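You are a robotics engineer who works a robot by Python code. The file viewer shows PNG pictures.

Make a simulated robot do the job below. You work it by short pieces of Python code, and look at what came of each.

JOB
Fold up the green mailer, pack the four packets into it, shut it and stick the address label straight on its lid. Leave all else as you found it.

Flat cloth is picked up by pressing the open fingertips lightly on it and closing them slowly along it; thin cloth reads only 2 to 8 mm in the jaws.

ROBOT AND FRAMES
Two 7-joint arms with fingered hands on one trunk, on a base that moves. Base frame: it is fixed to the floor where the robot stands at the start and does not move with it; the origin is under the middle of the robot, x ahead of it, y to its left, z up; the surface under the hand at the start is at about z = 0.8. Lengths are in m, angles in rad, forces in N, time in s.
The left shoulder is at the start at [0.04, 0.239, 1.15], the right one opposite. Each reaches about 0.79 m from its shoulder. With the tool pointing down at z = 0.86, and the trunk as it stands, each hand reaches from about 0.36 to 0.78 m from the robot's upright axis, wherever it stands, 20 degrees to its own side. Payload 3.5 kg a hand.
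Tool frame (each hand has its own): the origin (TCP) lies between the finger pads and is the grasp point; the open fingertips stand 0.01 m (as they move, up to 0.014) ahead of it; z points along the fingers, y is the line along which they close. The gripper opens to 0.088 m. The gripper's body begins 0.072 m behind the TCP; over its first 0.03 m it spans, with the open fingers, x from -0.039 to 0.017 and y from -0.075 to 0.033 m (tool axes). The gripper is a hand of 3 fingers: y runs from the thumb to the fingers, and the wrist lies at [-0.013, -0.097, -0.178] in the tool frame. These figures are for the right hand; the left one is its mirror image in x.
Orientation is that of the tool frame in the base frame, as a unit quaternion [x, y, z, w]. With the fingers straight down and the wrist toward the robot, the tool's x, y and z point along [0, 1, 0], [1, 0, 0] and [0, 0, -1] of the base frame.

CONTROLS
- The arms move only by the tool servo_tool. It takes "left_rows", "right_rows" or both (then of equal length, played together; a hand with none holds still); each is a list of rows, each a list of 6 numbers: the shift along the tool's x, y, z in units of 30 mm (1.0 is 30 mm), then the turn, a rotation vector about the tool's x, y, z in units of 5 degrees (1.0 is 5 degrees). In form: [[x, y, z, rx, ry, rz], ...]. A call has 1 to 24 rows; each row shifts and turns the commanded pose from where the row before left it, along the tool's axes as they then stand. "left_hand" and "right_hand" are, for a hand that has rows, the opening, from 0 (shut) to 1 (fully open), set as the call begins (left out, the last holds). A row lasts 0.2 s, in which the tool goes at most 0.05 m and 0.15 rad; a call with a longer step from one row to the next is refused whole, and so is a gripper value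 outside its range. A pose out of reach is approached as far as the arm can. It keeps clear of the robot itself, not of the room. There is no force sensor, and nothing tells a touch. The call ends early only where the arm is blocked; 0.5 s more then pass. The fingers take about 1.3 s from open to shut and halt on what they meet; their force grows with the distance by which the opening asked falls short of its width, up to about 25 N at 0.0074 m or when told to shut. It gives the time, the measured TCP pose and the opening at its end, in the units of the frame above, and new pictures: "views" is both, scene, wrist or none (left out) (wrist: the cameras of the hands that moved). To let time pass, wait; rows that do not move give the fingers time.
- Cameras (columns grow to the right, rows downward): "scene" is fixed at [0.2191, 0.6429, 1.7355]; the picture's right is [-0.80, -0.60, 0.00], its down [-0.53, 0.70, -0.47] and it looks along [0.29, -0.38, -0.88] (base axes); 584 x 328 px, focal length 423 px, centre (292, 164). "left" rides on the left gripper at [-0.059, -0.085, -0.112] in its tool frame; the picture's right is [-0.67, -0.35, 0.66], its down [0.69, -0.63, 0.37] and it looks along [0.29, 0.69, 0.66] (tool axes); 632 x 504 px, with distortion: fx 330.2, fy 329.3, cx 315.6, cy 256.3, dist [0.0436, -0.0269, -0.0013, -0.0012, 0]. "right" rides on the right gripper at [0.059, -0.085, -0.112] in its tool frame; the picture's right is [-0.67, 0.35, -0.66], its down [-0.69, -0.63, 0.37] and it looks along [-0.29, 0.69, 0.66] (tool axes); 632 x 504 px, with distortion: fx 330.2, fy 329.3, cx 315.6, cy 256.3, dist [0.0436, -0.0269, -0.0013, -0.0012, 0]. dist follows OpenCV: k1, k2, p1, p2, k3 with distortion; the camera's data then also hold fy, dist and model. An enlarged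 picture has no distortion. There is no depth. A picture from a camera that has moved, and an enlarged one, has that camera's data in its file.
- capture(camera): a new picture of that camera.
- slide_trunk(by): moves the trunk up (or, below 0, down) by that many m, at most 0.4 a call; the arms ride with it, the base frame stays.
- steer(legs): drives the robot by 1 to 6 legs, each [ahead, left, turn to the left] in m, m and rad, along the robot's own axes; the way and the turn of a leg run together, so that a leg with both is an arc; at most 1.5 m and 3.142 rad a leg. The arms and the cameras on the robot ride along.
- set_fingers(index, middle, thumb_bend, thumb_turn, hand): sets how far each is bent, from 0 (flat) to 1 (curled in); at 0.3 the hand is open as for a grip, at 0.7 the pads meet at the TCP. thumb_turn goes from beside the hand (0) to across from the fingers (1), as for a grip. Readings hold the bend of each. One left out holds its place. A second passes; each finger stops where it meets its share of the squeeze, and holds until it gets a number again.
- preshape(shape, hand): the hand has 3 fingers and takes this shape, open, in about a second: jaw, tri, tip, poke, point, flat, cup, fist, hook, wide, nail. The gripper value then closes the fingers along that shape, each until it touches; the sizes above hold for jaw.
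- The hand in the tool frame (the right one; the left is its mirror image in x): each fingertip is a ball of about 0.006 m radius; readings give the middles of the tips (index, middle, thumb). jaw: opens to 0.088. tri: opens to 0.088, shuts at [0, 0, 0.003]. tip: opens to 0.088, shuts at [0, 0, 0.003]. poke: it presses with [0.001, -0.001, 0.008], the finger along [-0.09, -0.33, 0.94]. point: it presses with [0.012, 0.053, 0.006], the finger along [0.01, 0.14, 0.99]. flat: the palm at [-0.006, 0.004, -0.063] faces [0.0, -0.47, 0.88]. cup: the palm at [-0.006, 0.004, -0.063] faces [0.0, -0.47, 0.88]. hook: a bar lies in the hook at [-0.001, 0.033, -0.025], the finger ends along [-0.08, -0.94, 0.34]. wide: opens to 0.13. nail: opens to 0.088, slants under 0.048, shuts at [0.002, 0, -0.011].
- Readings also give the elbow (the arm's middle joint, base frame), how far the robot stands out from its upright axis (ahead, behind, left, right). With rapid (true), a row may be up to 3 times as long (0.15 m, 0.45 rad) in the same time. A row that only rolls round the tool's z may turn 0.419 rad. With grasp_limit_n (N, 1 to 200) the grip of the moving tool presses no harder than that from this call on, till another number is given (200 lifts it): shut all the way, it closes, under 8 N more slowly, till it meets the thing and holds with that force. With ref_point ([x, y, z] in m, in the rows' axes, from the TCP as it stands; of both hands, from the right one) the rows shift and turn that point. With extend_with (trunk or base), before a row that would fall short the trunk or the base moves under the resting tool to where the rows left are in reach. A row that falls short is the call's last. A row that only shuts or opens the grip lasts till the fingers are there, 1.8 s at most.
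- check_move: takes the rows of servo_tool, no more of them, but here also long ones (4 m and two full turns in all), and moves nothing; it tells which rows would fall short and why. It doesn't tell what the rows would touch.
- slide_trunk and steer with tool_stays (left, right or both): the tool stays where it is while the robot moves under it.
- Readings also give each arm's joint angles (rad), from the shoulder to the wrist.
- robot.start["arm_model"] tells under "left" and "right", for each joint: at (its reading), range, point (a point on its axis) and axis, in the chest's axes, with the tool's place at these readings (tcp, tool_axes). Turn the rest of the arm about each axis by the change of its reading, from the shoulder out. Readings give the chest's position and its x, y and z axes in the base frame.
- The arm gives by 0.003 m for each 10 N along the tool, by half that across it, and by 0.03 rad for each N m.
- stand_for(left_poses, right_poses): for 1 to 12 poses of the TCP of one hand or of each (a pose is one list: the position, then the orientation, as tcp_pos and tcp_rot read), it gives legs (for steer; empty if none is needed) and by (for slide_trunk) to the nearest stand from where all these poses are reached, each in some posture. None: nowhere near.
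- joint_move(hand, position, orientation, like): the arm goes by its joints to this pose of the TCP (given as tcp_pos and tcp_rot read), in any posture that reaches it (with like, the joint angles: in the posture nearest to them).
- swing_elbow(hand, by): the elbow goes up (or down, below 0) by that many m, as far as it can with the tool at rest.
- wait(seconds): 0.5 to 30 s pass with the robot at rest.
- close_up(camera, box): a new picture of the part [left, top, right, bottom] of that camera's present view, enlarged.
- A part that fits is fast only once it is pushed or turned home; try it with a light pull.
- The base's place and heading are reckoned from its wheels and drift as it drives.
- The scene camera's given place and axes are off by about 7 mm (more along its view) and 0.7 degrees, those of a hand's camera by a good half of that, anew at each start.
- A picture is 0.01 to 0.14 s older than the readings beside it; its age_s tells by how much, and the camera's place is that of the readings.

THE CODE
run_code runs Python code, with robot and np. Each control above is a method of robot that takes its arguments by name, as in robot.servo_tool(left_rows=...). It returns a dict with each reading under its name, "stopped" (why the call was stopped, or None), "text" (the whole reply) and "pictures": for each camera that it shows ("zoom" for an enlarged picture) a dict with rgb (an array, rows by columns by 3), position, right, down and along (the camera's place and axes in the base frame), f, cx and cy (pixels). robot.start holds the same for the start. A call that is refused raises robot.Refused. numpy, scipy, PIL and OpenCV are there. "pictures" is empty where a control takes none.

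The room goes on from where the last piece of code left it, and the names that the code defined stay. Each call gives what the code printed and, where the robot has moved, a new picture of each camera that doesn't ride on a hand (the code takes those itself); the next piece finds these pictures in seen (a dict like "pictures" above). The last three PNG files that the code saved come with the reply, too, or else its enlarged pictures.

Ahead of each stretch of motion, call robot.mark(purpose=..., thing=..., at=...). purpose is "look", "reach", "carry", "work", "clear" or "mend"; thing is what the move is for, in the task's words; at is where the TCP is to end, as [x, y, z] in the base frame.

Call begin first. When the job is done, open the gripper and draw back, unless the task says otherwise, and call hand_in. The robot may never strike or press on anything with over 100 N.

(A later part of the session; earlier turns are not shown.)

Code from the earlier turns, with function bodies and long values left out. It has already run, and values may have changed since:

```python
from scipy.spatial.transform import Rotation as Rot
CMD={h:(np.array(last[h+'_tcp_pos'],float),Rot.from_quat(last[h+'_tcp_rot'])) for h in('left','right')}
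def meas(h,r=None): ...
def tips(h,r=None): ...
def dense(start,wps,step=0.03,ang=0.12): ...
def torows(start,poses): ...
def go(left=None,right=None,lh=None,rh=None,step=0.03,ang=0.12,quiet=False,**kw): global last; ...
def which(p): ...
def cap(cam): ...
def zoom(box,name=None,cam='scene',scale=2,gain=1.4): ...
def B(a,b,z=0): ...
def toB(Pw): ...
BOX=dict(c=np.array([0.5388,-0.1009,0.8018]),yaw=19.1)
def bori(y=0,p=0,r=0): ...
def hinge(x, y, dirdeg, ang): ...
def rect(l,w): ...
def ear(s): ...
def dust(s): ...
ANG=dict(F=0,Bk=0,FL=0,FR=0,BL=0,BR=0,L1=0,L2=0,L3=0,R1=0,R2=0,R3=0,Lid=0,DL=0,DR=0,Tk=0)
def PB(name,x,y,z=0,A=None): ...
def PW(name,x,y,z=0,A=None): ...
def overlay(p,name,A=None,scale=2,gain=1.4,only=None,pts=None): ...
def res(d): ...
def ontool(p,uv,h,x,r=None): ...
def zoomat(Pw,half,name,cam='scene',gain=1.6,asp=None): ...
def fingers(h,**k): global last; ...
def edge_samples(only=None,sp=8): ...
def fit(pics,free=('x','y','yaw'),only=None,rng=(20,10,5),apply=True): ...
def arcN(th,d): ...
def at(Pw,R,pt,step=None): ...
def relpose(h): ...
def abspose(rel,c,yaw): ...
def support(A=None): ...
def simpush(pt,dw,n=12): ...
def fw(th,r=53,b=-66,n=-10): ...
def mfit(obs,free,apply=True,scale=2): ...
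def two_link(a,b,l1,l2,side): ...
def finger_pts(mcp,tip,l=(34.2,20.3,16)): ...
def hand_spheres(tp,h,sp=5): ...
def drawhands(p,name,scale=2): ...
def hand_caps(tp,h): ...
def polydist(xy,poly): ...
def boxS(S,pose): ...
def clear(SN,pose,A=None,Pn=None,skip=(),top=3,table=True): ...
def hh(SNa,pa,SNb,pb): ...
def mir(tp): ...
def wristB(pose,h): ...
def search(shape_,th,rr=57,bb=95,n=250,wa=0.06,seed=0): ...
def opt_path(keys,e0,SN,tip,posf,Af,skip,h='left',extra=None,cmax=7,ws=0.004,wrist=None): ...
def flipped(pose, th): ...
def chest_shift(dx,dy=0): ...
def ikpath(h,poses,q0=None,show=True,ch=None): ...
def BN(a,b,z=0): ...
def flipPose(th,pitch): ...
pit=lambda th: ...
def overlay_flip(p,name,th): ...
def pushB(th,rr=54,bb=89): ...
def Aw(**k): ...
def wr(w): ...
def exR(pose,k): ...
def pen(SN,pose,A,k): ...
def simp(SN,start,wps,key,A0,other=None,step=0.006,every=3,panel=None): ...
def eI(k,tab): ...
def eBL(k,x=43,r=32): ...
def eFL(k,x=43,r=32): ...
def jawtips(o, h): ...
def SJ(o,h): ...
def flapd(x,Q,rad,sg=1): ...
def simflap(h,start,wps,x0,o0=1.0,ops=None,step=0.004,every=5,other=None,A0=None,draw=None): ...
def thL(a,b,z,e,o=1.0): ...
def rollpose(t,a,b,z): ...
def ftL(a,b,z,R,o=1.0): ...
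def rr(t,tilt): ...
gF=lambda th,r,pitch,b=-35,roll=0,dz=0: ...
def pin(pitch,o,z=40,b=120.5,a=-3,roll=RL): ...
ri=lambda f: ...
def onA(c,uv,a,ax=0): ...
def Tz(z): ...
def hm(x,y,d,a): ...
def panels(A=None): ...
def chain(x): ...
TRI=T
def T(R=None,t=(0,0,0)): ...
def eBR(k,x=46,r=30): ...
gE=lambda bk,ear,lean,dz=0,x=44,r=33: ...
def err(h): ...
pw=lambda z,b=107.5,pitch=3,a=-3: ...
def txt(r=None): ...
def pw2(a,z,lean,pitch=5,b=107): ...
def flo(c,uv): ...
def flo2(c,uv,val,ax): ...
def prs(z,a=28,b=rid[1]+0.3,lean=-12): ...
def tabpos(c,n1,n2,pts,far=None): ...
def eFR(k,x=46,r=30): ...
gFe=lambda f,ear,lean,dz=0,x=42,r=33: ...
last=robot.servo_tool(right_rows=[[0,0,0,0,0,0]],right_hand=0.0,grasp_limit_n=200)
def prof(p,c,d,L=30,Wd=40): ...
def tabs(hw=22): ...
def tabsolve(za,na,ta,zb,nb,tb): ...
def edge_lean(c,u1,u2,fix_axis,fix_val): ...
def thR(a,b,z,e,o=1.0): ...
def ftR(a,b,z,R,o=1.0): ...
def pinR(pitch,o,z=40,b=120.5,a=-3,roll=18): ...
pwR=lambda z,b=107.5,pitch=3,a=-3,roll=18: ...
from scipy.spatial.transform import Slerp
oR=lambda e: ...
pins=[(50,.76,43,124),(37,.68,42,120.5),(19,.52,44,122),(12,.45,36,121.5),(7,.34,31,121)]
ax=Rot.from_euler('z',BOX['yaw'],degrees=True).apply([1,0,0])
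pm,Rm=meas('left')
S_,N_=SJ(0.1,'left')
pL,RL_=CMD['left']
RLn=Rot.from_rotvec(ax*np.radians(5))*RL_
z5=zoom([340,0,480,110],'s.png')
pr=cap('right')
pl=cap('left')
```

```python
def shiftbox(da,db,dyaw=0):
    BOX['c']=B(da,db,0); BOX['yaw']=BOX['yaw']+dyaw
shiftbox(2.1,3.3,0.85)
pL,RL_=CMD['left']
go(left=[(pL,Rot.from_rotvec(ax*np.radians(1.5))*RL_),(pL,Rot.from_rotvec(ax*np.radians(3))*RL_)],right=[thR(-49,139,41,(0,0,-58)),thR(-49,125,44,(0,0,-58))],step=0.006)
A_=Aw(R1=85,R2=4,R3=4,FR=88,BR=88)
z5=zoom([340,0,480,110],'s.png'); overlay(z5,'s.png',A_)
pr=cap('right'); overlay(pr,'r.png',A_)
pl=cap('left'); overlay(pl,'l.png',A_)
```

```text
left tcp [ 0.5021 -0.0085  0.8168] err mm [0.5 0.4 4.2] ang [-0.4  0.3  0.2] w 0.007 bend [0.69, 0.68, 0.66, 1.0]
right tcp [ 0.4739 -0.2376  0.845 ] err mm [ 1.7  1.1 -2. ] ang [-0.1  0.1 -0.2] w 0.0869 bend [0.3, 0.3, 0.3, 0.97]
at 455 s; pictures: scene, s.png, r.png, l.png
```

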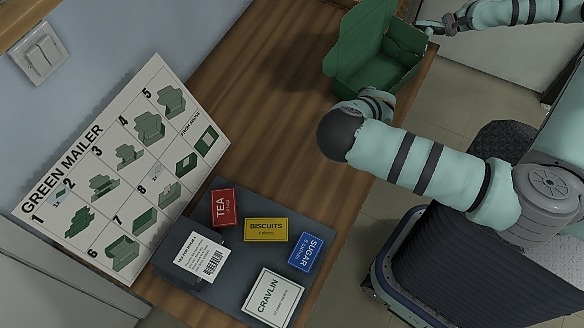

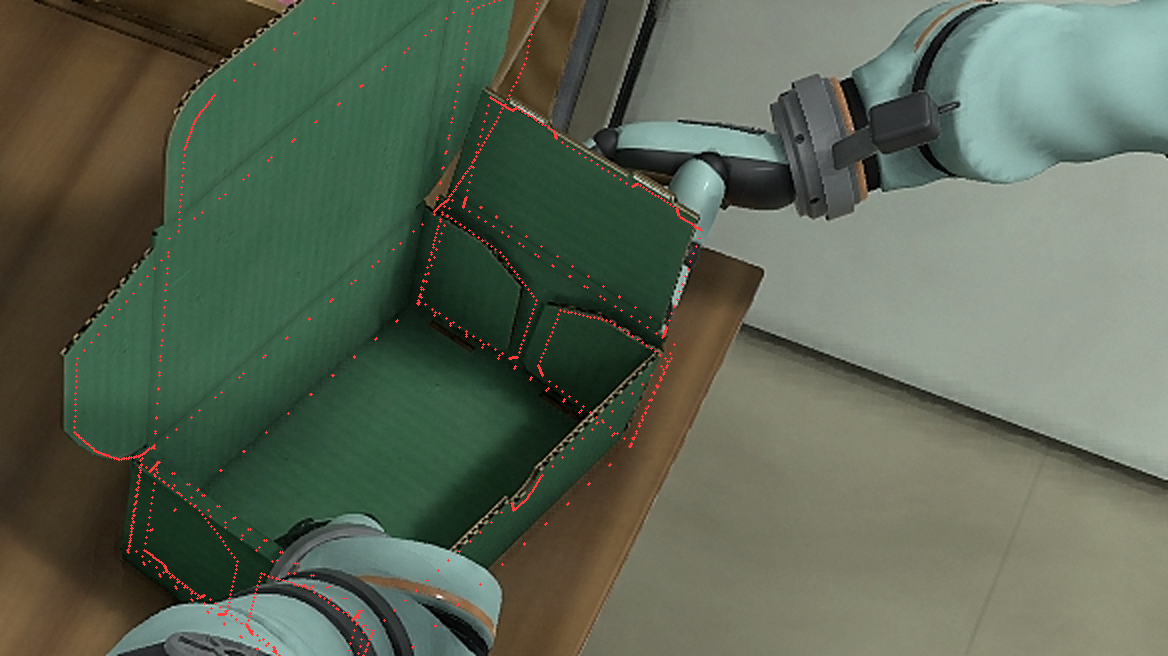

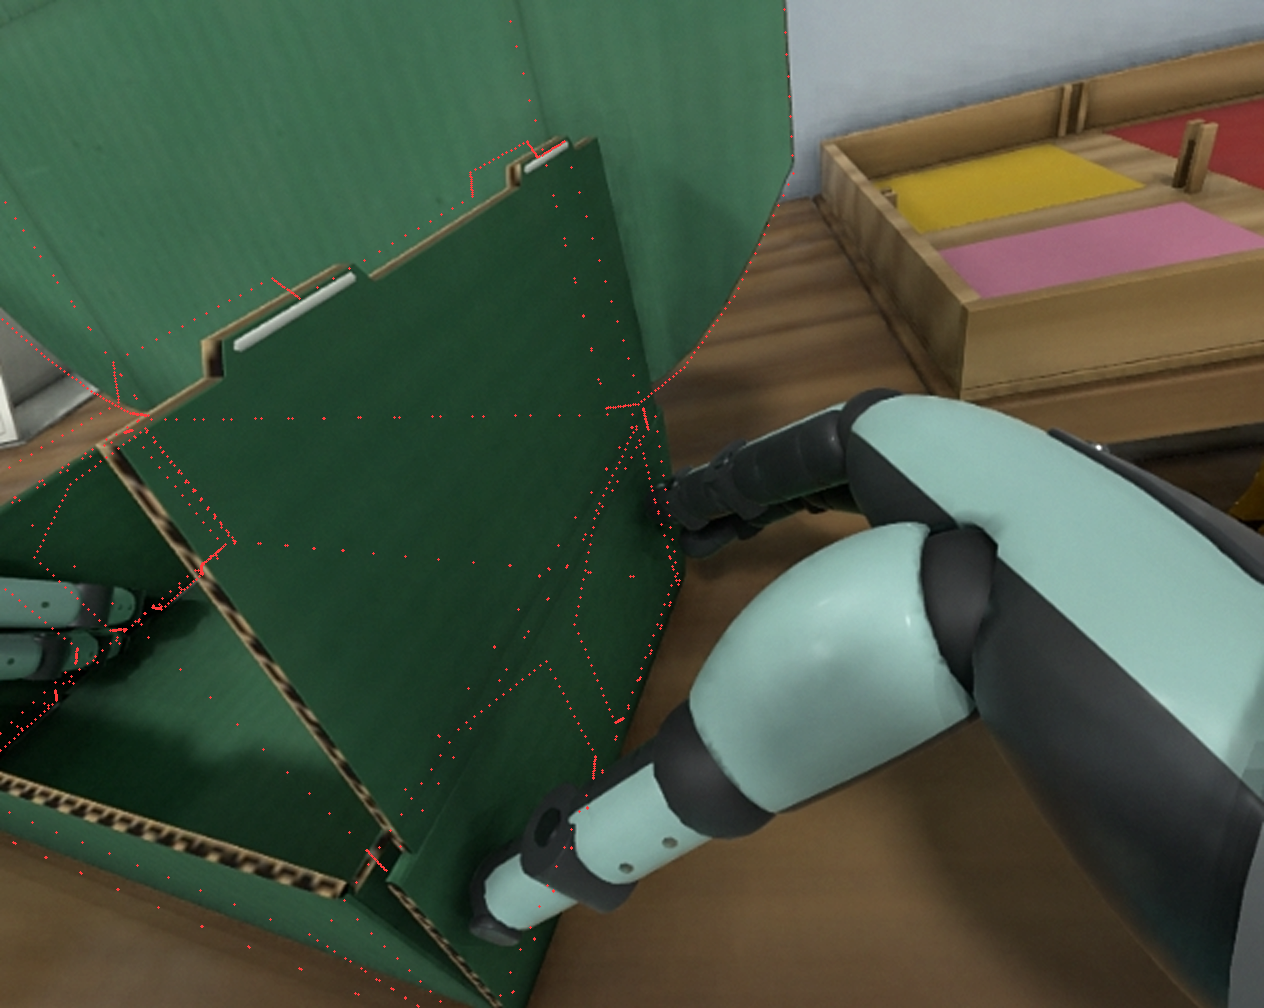

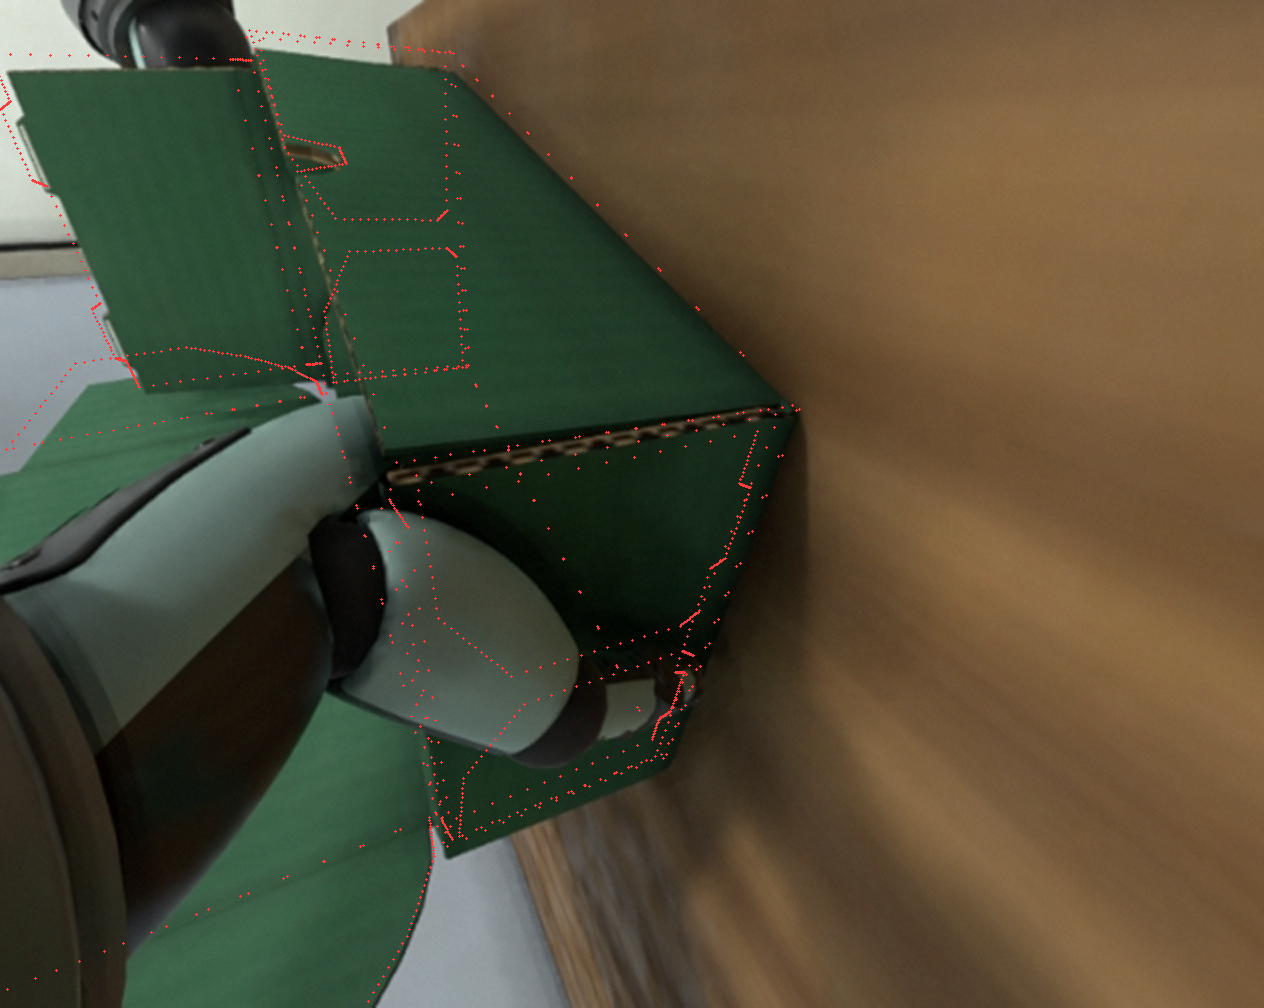

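```python
ANG.update(R1=85,R2=2,R3=2,FR=88,BR=88)
z6=zoom([370,20,440,90],'a.png',gain=1.8)
print('R3 front',TRI((z5,(700,219)),(pr,(116,446)),(pl,(9,72)))); print('R3 back',TRI((z5,(489,90)),(pr,(597,138)),(pl,(144,392))))
print('F top right',TRI((z5,(660,350)),(pr,(342,890)),(pl,(258,50))),'F bottom right',TRI((z5,(625,436)),(pl,(455,70))))
print('L1 back top',TRI((z5,(134,469)),(pl,(447,858))),'bottom',TRI((z5,(124,553)),(pl,(670,766))))
print(last['left_elbow'],last['right_elbow'])
```

```text
R3 front (array([ -52.5, -118.6,  132.6]), array([1. , 0.7, 0.3]))
R3 back (array([  63.1, -116.3,  133. ]), array([1.1, 0.7, 1.3]))
F top right (array([ -62.2, -108.9,   62.8]), array([0.5, 0.4, 0.8])) F bottom right (array([ -59.1, -114.2,   -2.9]), array([0.3, 0.3]))
L1 back top (array([ 63.4, 114. ,  65.1]), array([1.2, 1.2])) bottom (array([ 65.4, 112.1,  -0.7]), array([0.7, 0.7]))
[0.371, 0.2974, 1.1569] [0.1037, -0.5074, 1.0061]
at 455 s; pictures: a.png
```

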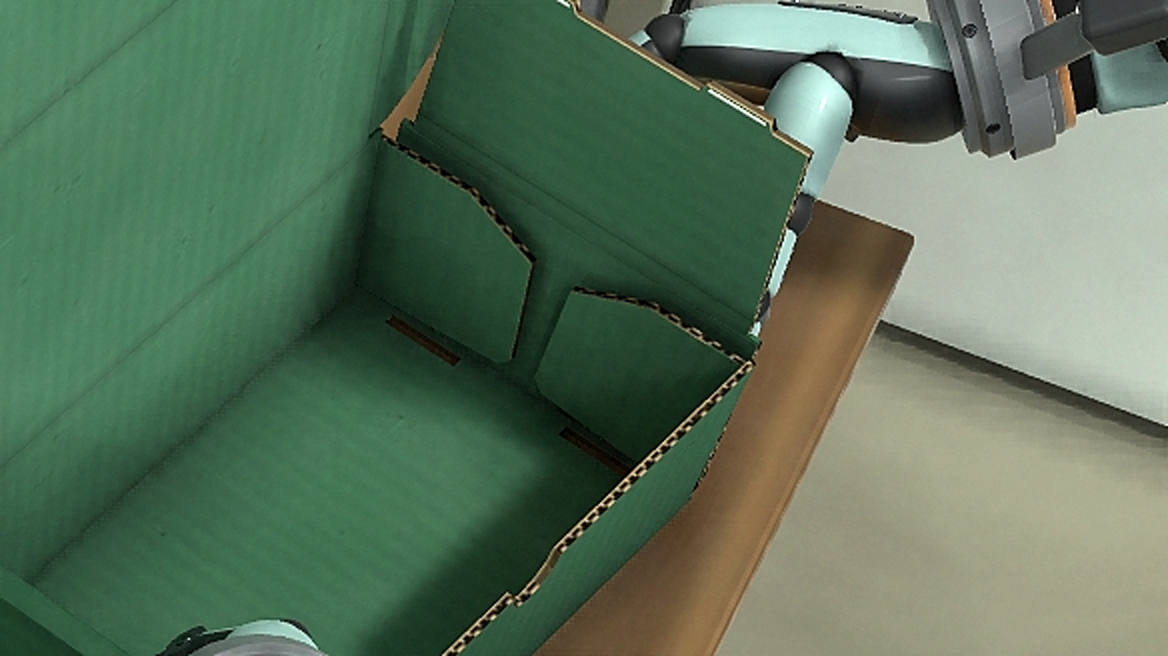

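```python
obs=[(z6,'base',(47.1,-102.3),(386,322)),(z6,'base',(20.5,-102.3),(454,366)),(z6,'base',(-20.5,-102.3),(558,434)),
 (z6,'F',(63.7,108.3,-1.3),(750,365)),(pl,'F',(63.7,108.3,-2.7),(258,50)),(pl,'F',(0,108.3,-2.7),(455,70)),(pl,'F',(0,-108.3,-2.7),(780,402)),(pr,'F',(63.7,107,-1.3),(342,890)),
 (z6,'BR',(59.7,45.4,-1.3),(533,261)),(z6,'BR',(34.6,59.3,-1.3),(474,191)),(z6,'BR',(0,61.5,-1.3),(386,139)),(z6,'FR',(59.7,-45.4,-1.3),(573,290)),(z6,'FR',(34.6,-59.3,-1.3),(657,306)),
 (z6,'R3',(63.2,-58.5,0),(810,153)),(pr,'R3',(63.2,-58.5,-1.35),(116,446)),(pr,'R3',(63.2,58.5,-1.35),(597,138)),(z6,'R1',(66.2,65),(404,120)),(pr,'R1',(66.2,-65),(393,885)),
 (pl,'L1',(66.2,-65,-1.35),(447,858)),(pl,'L1',(0,-65,-1.35),(670,766))]
mfit(obs,['x','y','yaw','F','Bk','BR','FR','R1','R2','L1'])
print(BOX)
overlay(z6,'a.png',gain=1.8)
sl=Slerp([0,1],Rot.concatenate([oR((0,0,-58)),oR((-90,50,18))]))
W2=[ftR(*f,sl([s])[0],o) for f,s,o in (((40,123,72),.25,.94),((26,118,96),.5,.88),((12,106,110),.75,.82),((2,90,110),1,.76))]
W3=[pinR(*q) for q in pins]+[pwR(28,106,4)]
r=robot.check_move(right_rows=torows(CMD['right'],[w[:2] for w in W2+W3])); print(r['text'][:600])
for q in dense(CMD['right'],W2+W3[:2],0.02,0.2): print(clear(SJ(0.8,'right'),q,skip=[('','R1'),('','R2'),('','R3'),('','FR'),('','BR')],top=2))
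```

```text
{'x': 4.0, 'y': 0.1, 'yaw': 1.0, 'F': 88.8, 'Bk': 87.6, 'BR': 89.3, 'FR': 88.6, 'R1': 84.1, 'R2': 3.2, 'L1': 90.4} res mm 2.2
{'c': array([ 0.4918, -0.1138,  0.8018]), 'yaw': -6.538642406256891}
every row is in reach
right fingertips at the last pose, as now bent (base frame): [[0.479, -0.17, 0.829], [0.493, -0.17, 0.834], [0.473, -0.269, 0.825]]
[(21.1, 'th2', 'F'), (26.9, 'idx2', 'DR')]
[(26.0, 'th2', 'F'), (26.1, 'idx2', 'DR')]
[(27.6, 'mid2', 'DR'), (29.8, 'mid3', 'Bk')]
[(28.1, 'mid2', 'DR'), (31.7, 'mid3', 'Bk')]
[(31.1, 'mid2', 'DR'), (35.9, 'mid3', 'Bk')]
[(35.6, 'mid3', 'DR'), (40.9, 'th2', 'table')]
[(39.3, 'mid3', 'DR'), (41.2, 'th2', 'table')]
[(42.1, 'th2', 'table'), (43.4, 'mid3', 'DR')]
[(43.7, 'th2', 'table'), (48.0, 'mid3', 'DR')]
[(43.2, 'th2', 'table'), (51.1, 'mid3', 'DR')]
[(43.4, 'th2', 'table'), (52.5, 'th2', 'base')]
[(44.2, 'th2', 'table'), (51.3, 'th2', 'base')]
[(37.5, 'th2', 'base'), (37.6, 'th2', 'table')]
[(36.2, 'th2', 'base'), (36.2, 'th2', 'table')]
[(35.2, 'th2', 'base'), (35.3, 'th2', 'table')]
at 455 s; pictures: scene, a.png
```

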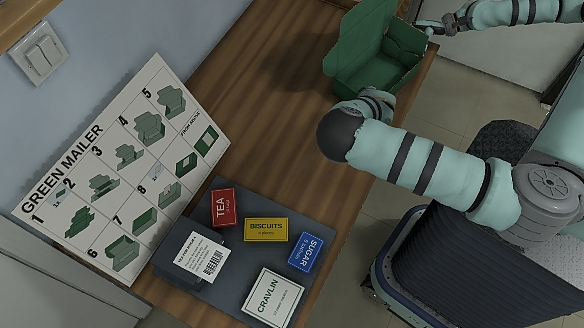

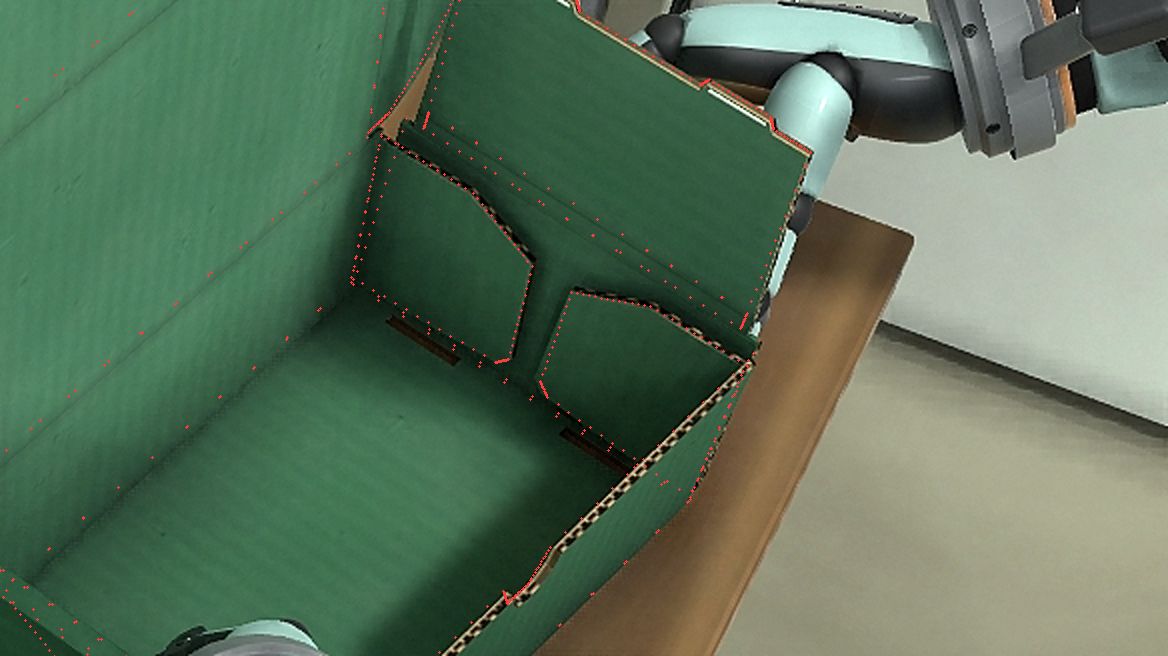

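```python
W2=[ftR(*f,sl([s])[0],0.76) for f,s in (((36,122,72),.25),((25,117,96),.5),((12,106,110),.75),((2,90,110),1))]
robot.mark(purpose='work',thing='right side wall of the mailer: roll the inner wall over',at=[float(v) for v in W3[-1][0]])
go(right=W2+[W3[0]],rh=0.76,step=0.012,ang=0.1,quiet=True)
go(right=[W3[1]],rh=0.68,step=0.007,ang=0.07)
A_=Aw(R1=88,R2=44,R3=40)
z6=zoom([350,15,450,105],'a.png',gain=1.8); overlay(z6,'a.png',A_,gain=1.8)
pr=cap('right'); overlay(pr,'r.png',A_,gain=1.8)
pl=cap('left'); overlay(pl,'l.png',A_)
```

```text
right tcp [ 0.478  -0.2074  0.8695] err mm [ 1.7 -0.7  0.6] ang [ 0.4 -0.  -0.1] w 0.0598 bend [0.43, 0.43, 0.43, 0.99]
at 461 s; pictures: scene, a.png, r.png, l.png
```

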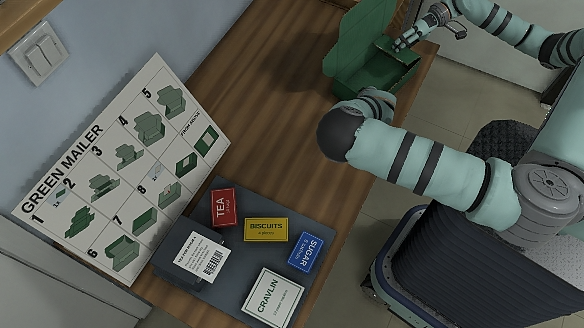

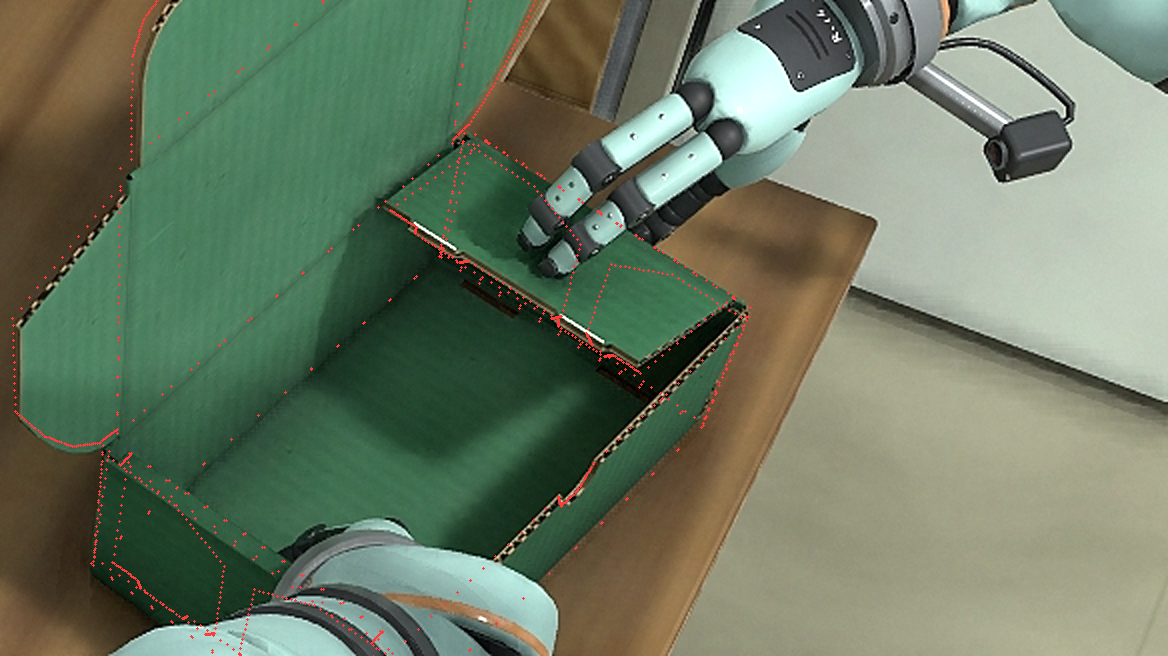

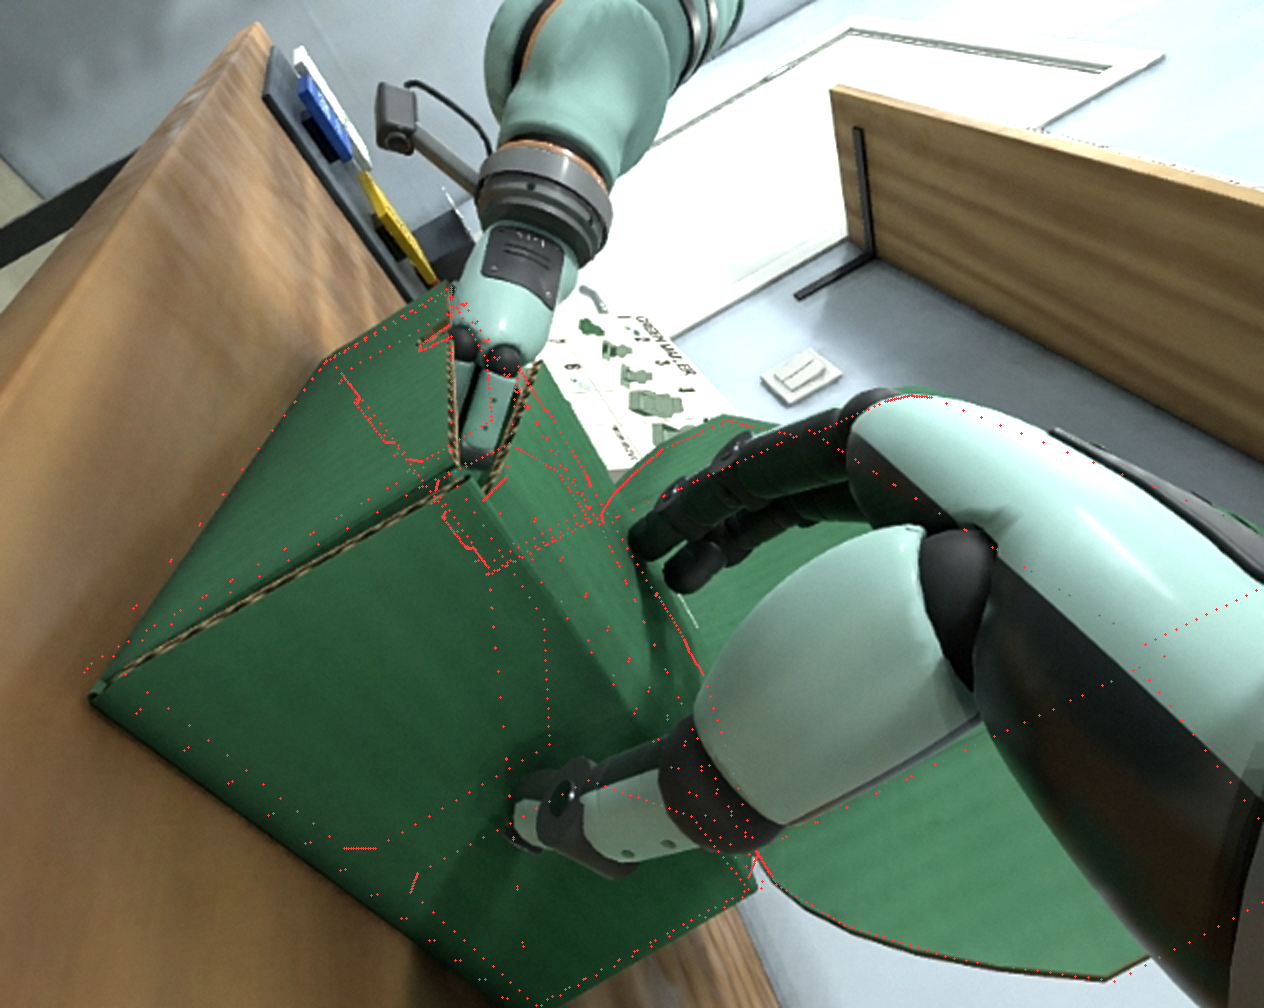

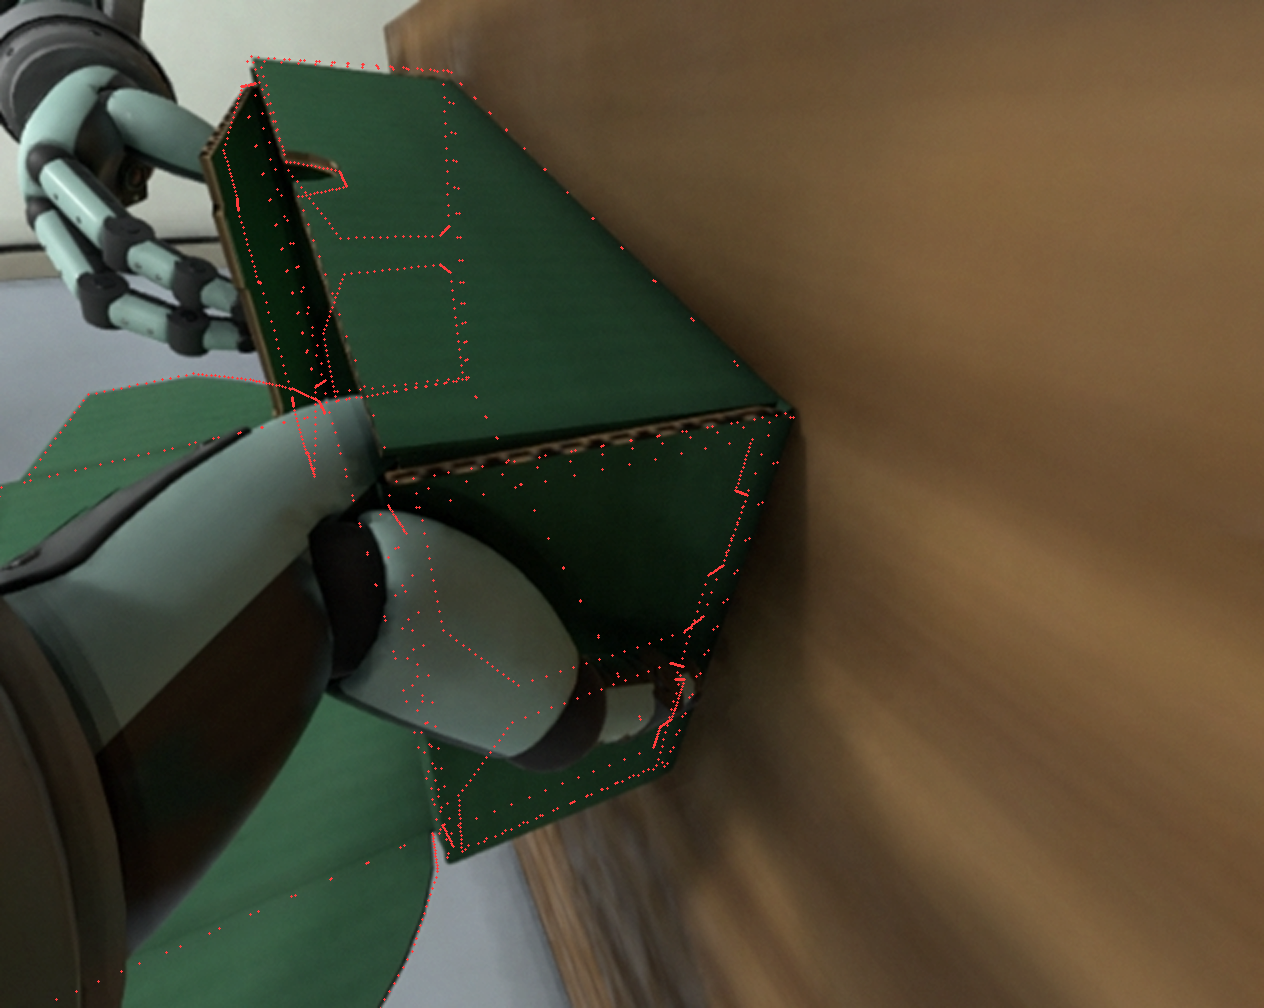

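```python
ok=True
for w,o in zip(W3[2:5],(0.52,0.45,0.34)):
    ok=go(right=[w],rh=o,step=0.006,ang=0.07)
    if not ok or np.abs(err('right')).max()>4.5: print('halt'); ok=False; break
A_=Aw(R1=87,R2=77,R3=74)
z6=zoom([350,15,450,105],'a.png',gain=1.8); overlay(z6,'a.png',A_,gain=1.8)
pr=cap('right'); overlay(pr,'r.png',A_,gain=1.8)
```

```text
right tcp [ 0.4785 -0.2082  0.8602] err mm [2.5 0.3 0.4] ang [ 0.2  0.2 -0.1] w 0.0339 bend [0.56, 0.55, 0.55, 1.0]
right tcp [ 0.4771 -0.2066  0.8497] err mm [1.2 2.8 1.7] ang [ 0.6 -0.  -0.1] w 0.0393 bend [0.53, 0.54, 0.51, 1.0]
right tcp [ 0.4768 -0.2121  0.8427] err mm [1.2 0.7 2.5] ang [ 0.6  0.1 -0.2] w 0.0315 bend [0.55, 0.56, 0.57, 1.0]
at 465 s; pictures: scene, a.png, r.png
```

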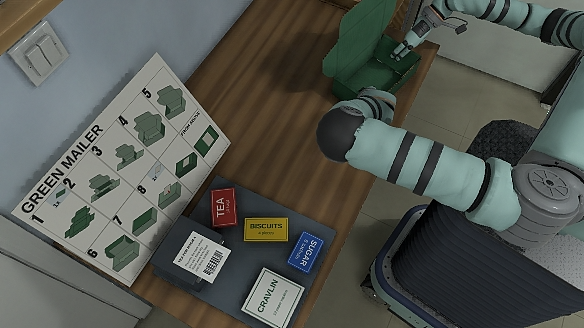

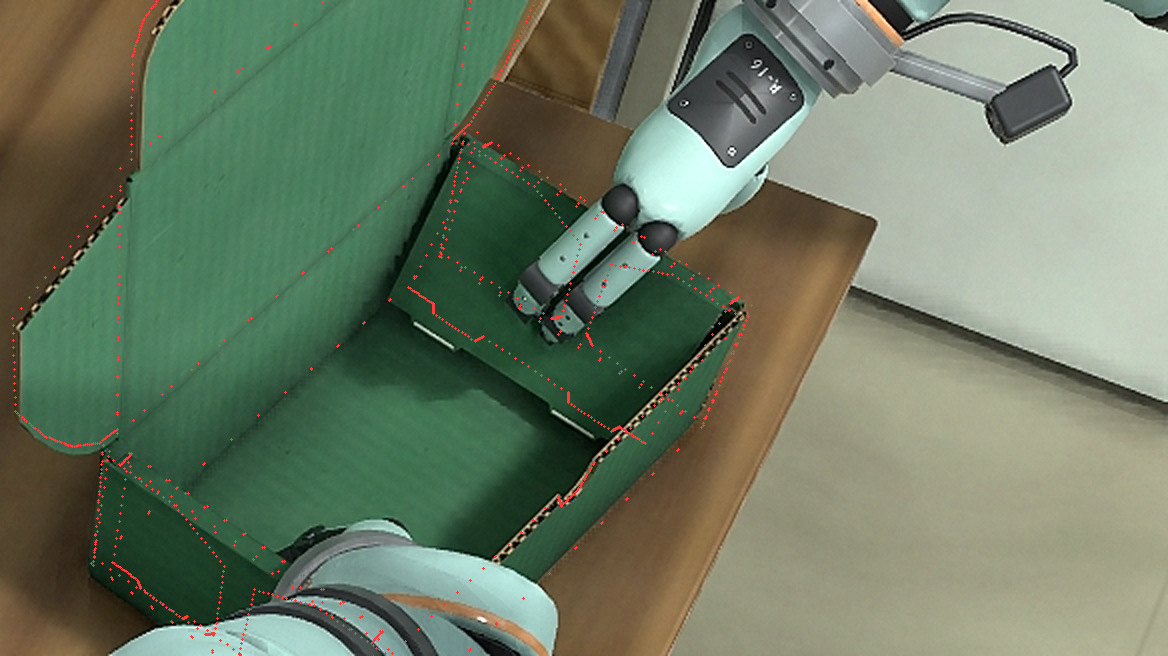

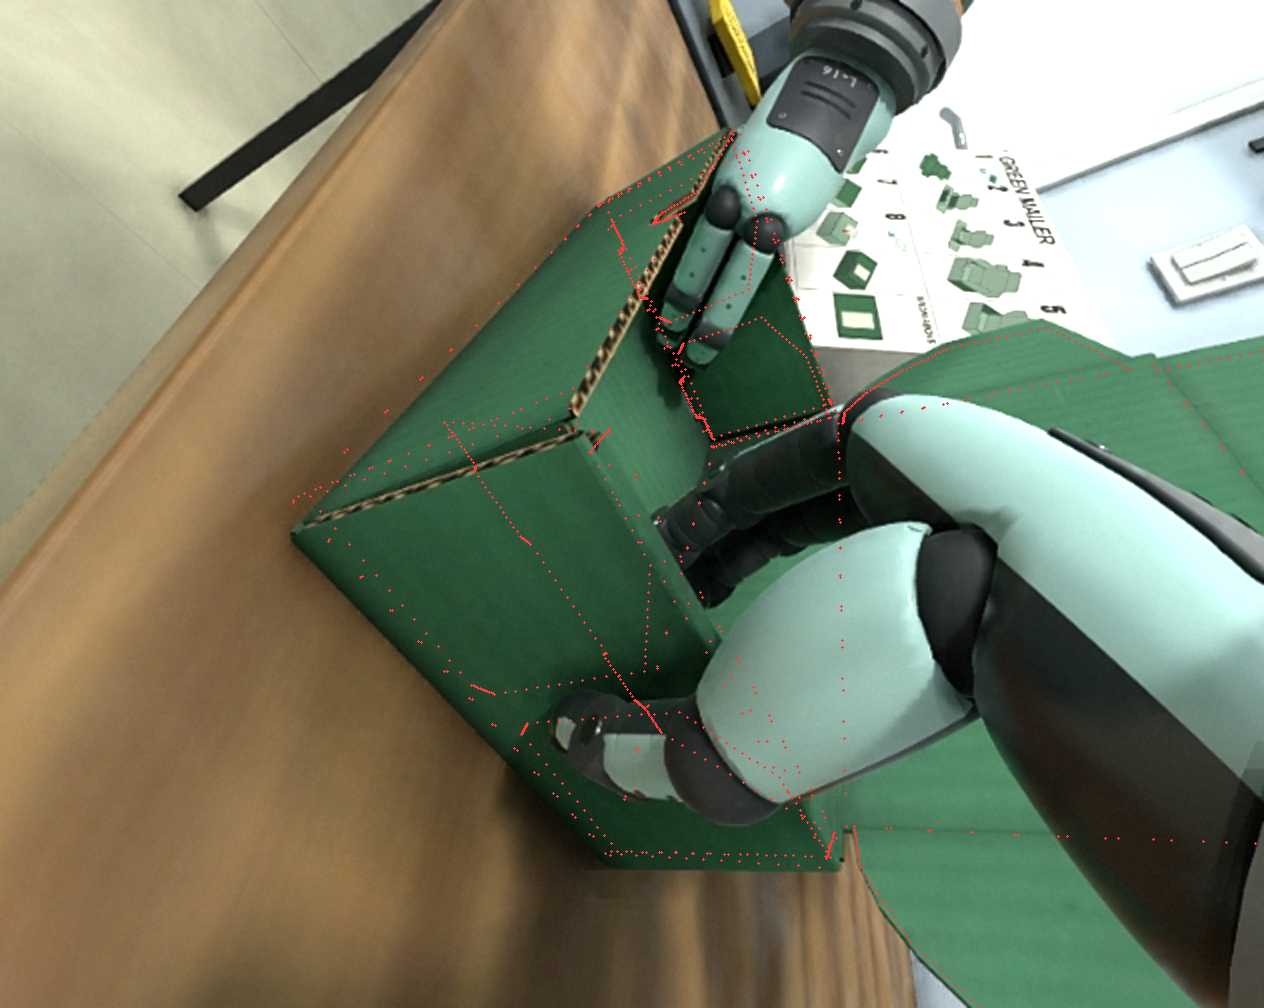

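```python
go(right=[pwR(27,105.5,4)],rh=0.2,step=0.004,ang=0.05)
print([toB(t).round(1) for t in tips('right')])
if np.abs(err('right')).max()<4.5:
    go(right=[pwR(21,107,3)],rh=0.1,step=0.003,grasp_limit_n=12)
print([toB(t).round(1) for t in tips('right')])
z6=zoom([375,35,425,80],'a.png',gain=2.2)
pr=cap('right'); overlay(pr,'r.png',Aw(R1=89,R2=80,R3=100),gain=1.8)
```

```text
right tcp [ 0.4771 -0.2164  0.8365] err mm [0.3 1.9 7.7] ang [ 0.4  0.1 -0.1] w 0.0214 bend [0.62, 0.62, 0.61, 1.0]
[array([ -5.8, -86.9,  31.7]), array([  5.8, -88.1,  36.2]), array([  -3.3, -116.7,   32.7])]
[array([ -5.8, -86.9,  31.7]), array([  5.8, -88.1,  36.2]), array([  -3.3, -116.7,   32.7])]
at 466 s; pictures: scene, a.png, r.png
```

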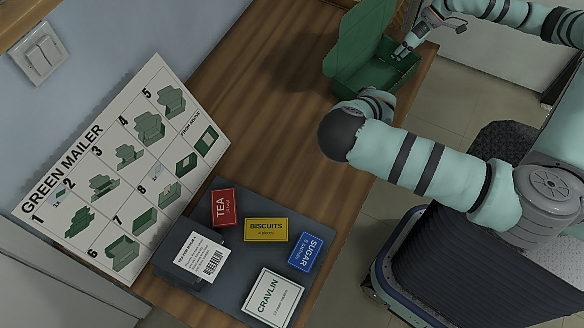

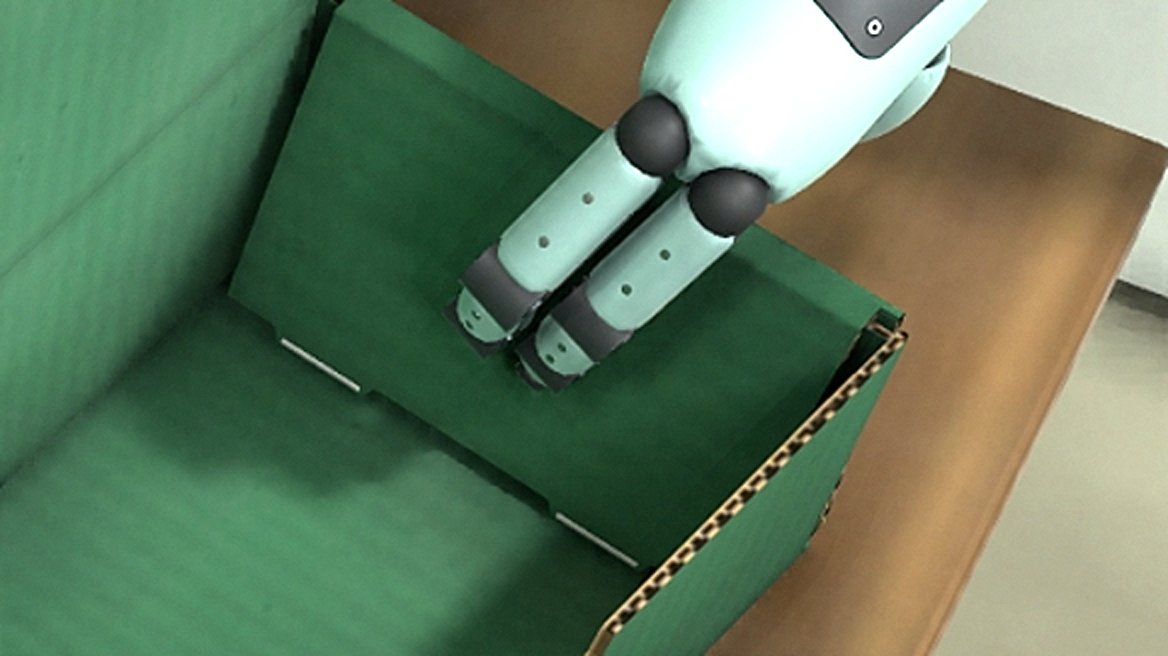

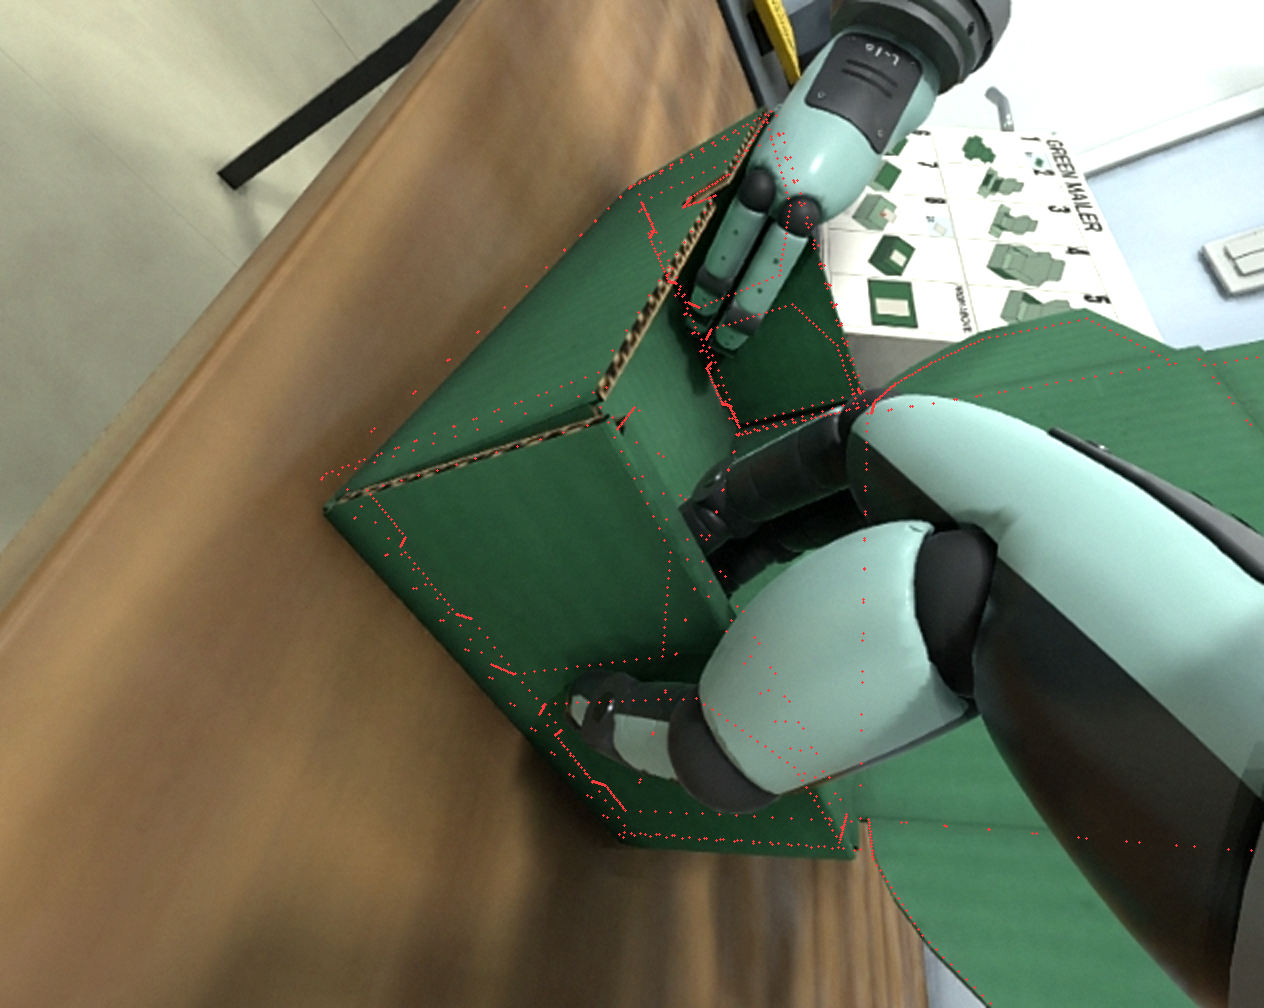

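```python
zr=zoom([275,185,345,245],'b.png','right',gain=2.5)
obs=[(z6,'F',(63.7,108.3,-1.3),(903,337)),(pr,'F',(63.7,107,-1.3),(603,394)),(pr,'R1',(0,-65,-1.35),(325,512)),(pr,'R1',(0,65,-1.35),(625,845)),(pr,'R1',(66.2,65,-1.35),(852,857)),(pr,'R1',(66.2,-65,-1.35),(604,420)),
 (z6,'R1',(66.2,-65),(903,318)),(z6,'R3',(63.2,58.5,-1.35),(228,294)),(z6,'R3',(65,23.5,-1.35),(359,389)),(z6,'R3',(65,-23.5,-1.35),(557,516)),(z6,'R3',(65,-43.5,-1.35),(637,566)),(z6,'R3',(0,-58.5,-1.35),(862,330)),
 (pr,'F',(0,-108.3,-2.7),(627,190))]
ANG.update(R1=89,R2=80,R3=80)
mfit(obs,['x','y','yaw','F','R1','R2','R3'])
print(PB('R3',66.4,33),PB('R3',0,33),PB('R2',0,33))
overlay(z6,'a.png',gain=2.2)
```

```text
{'x': 2.4, 'y': -1.7, 'yaw': 0.5, 'F': 89.2, 'R1': 90.2, 'R2': 155.6, 'R3': -1.0} res mm 1.7
[ 33.     -80.4753  -1.4681] [  33.     -108.7725   58.6004] [  33.     -111.367    64.3662]
at 466 s; pictures: b.png, a.png
```

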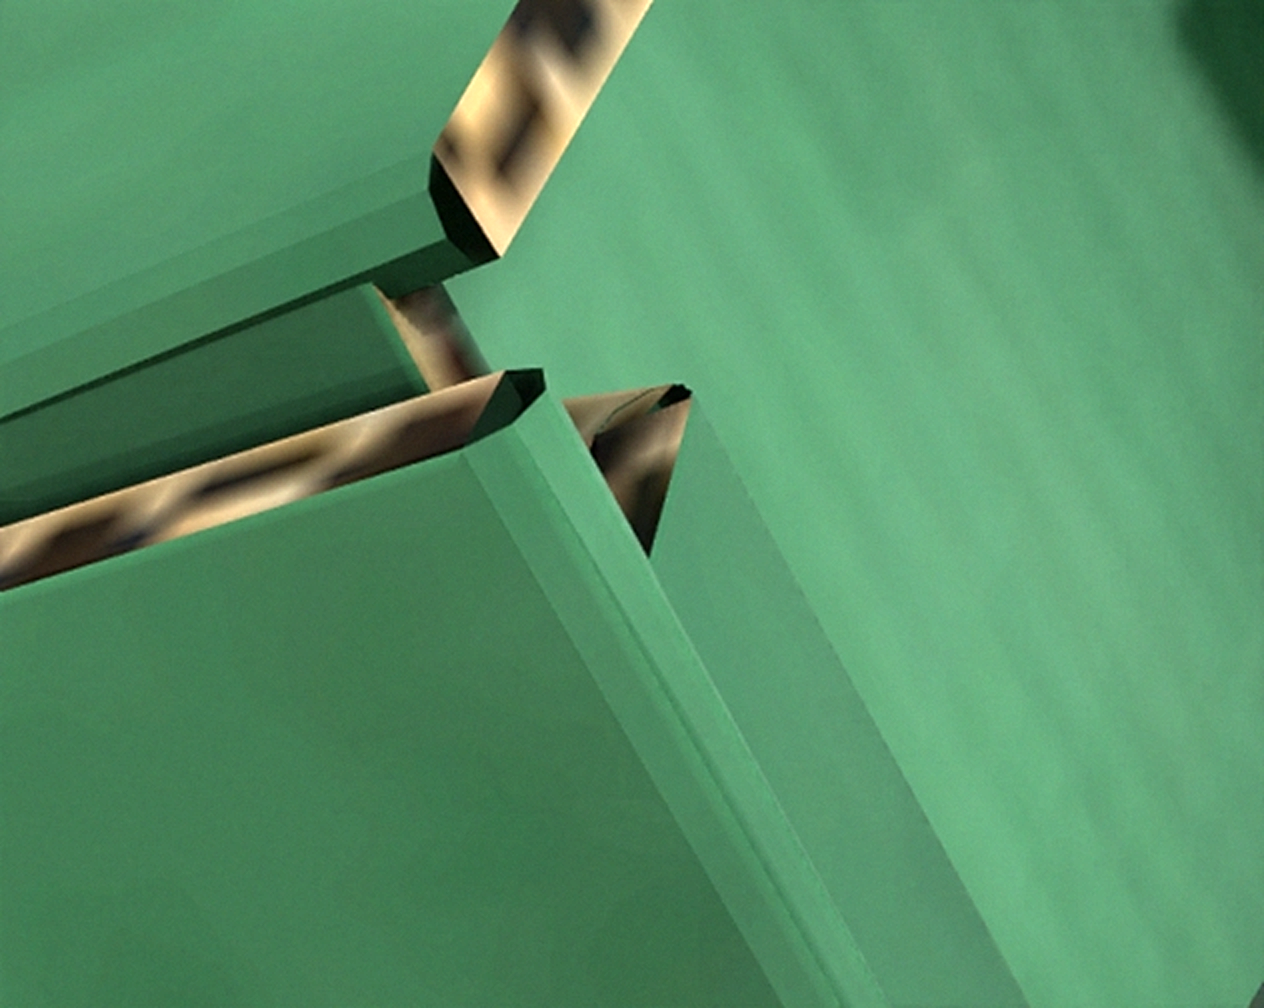

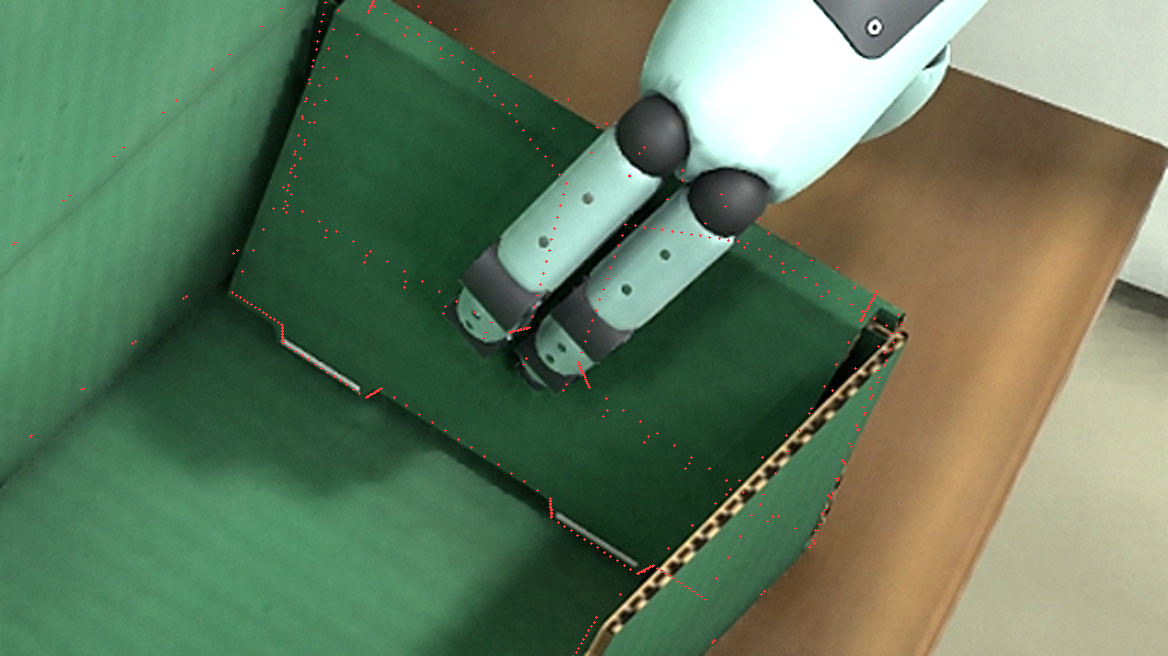

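```python
ANG.update(R2=112,R3=46)
pm=toB(meas('right')[0]); print(pm)
w1=(B(pm[0]-0.3,pm[1]-1.5,34),bori(90,4,-18)); w2=(B(pm[0]-0.3,-106.5,34.5),bori(90,3,-18))
robot.mark(purpose='work',thing='right inner wall of the mailer: press out against the ears',at=[float(v) for v in w2[0]])
go(right=[w1],quiet=True)
go(right=[w2,w2,w2,w2],rh=0.0,step=0.002,grasp_limit_n=200)
print([toB(t).round(1) for t in tips('right')])
z6=zoom([375,35,425,80],'a.png',gain=2.2)
zr=zoom([275,185,345,245],'b.png','right',gain=2.5)
```

```text
[  -6.2624 -102.1233   34.7   ]
right tcp [ 0.477  -0.2182  0.8376] err mm [0.7 2.5 1.3] ang [0.6 0.1 0. ] w 0.0177 bend [0.62, 0.63, 0.62, 1.0]
[array([-10.8, -88.7,  31.9]), array([  3.7, -88.7,  37.9]), array([  -6.5, -114.8,   33.8])]
at 468 s; pictures: scene, a.png, b.png
```

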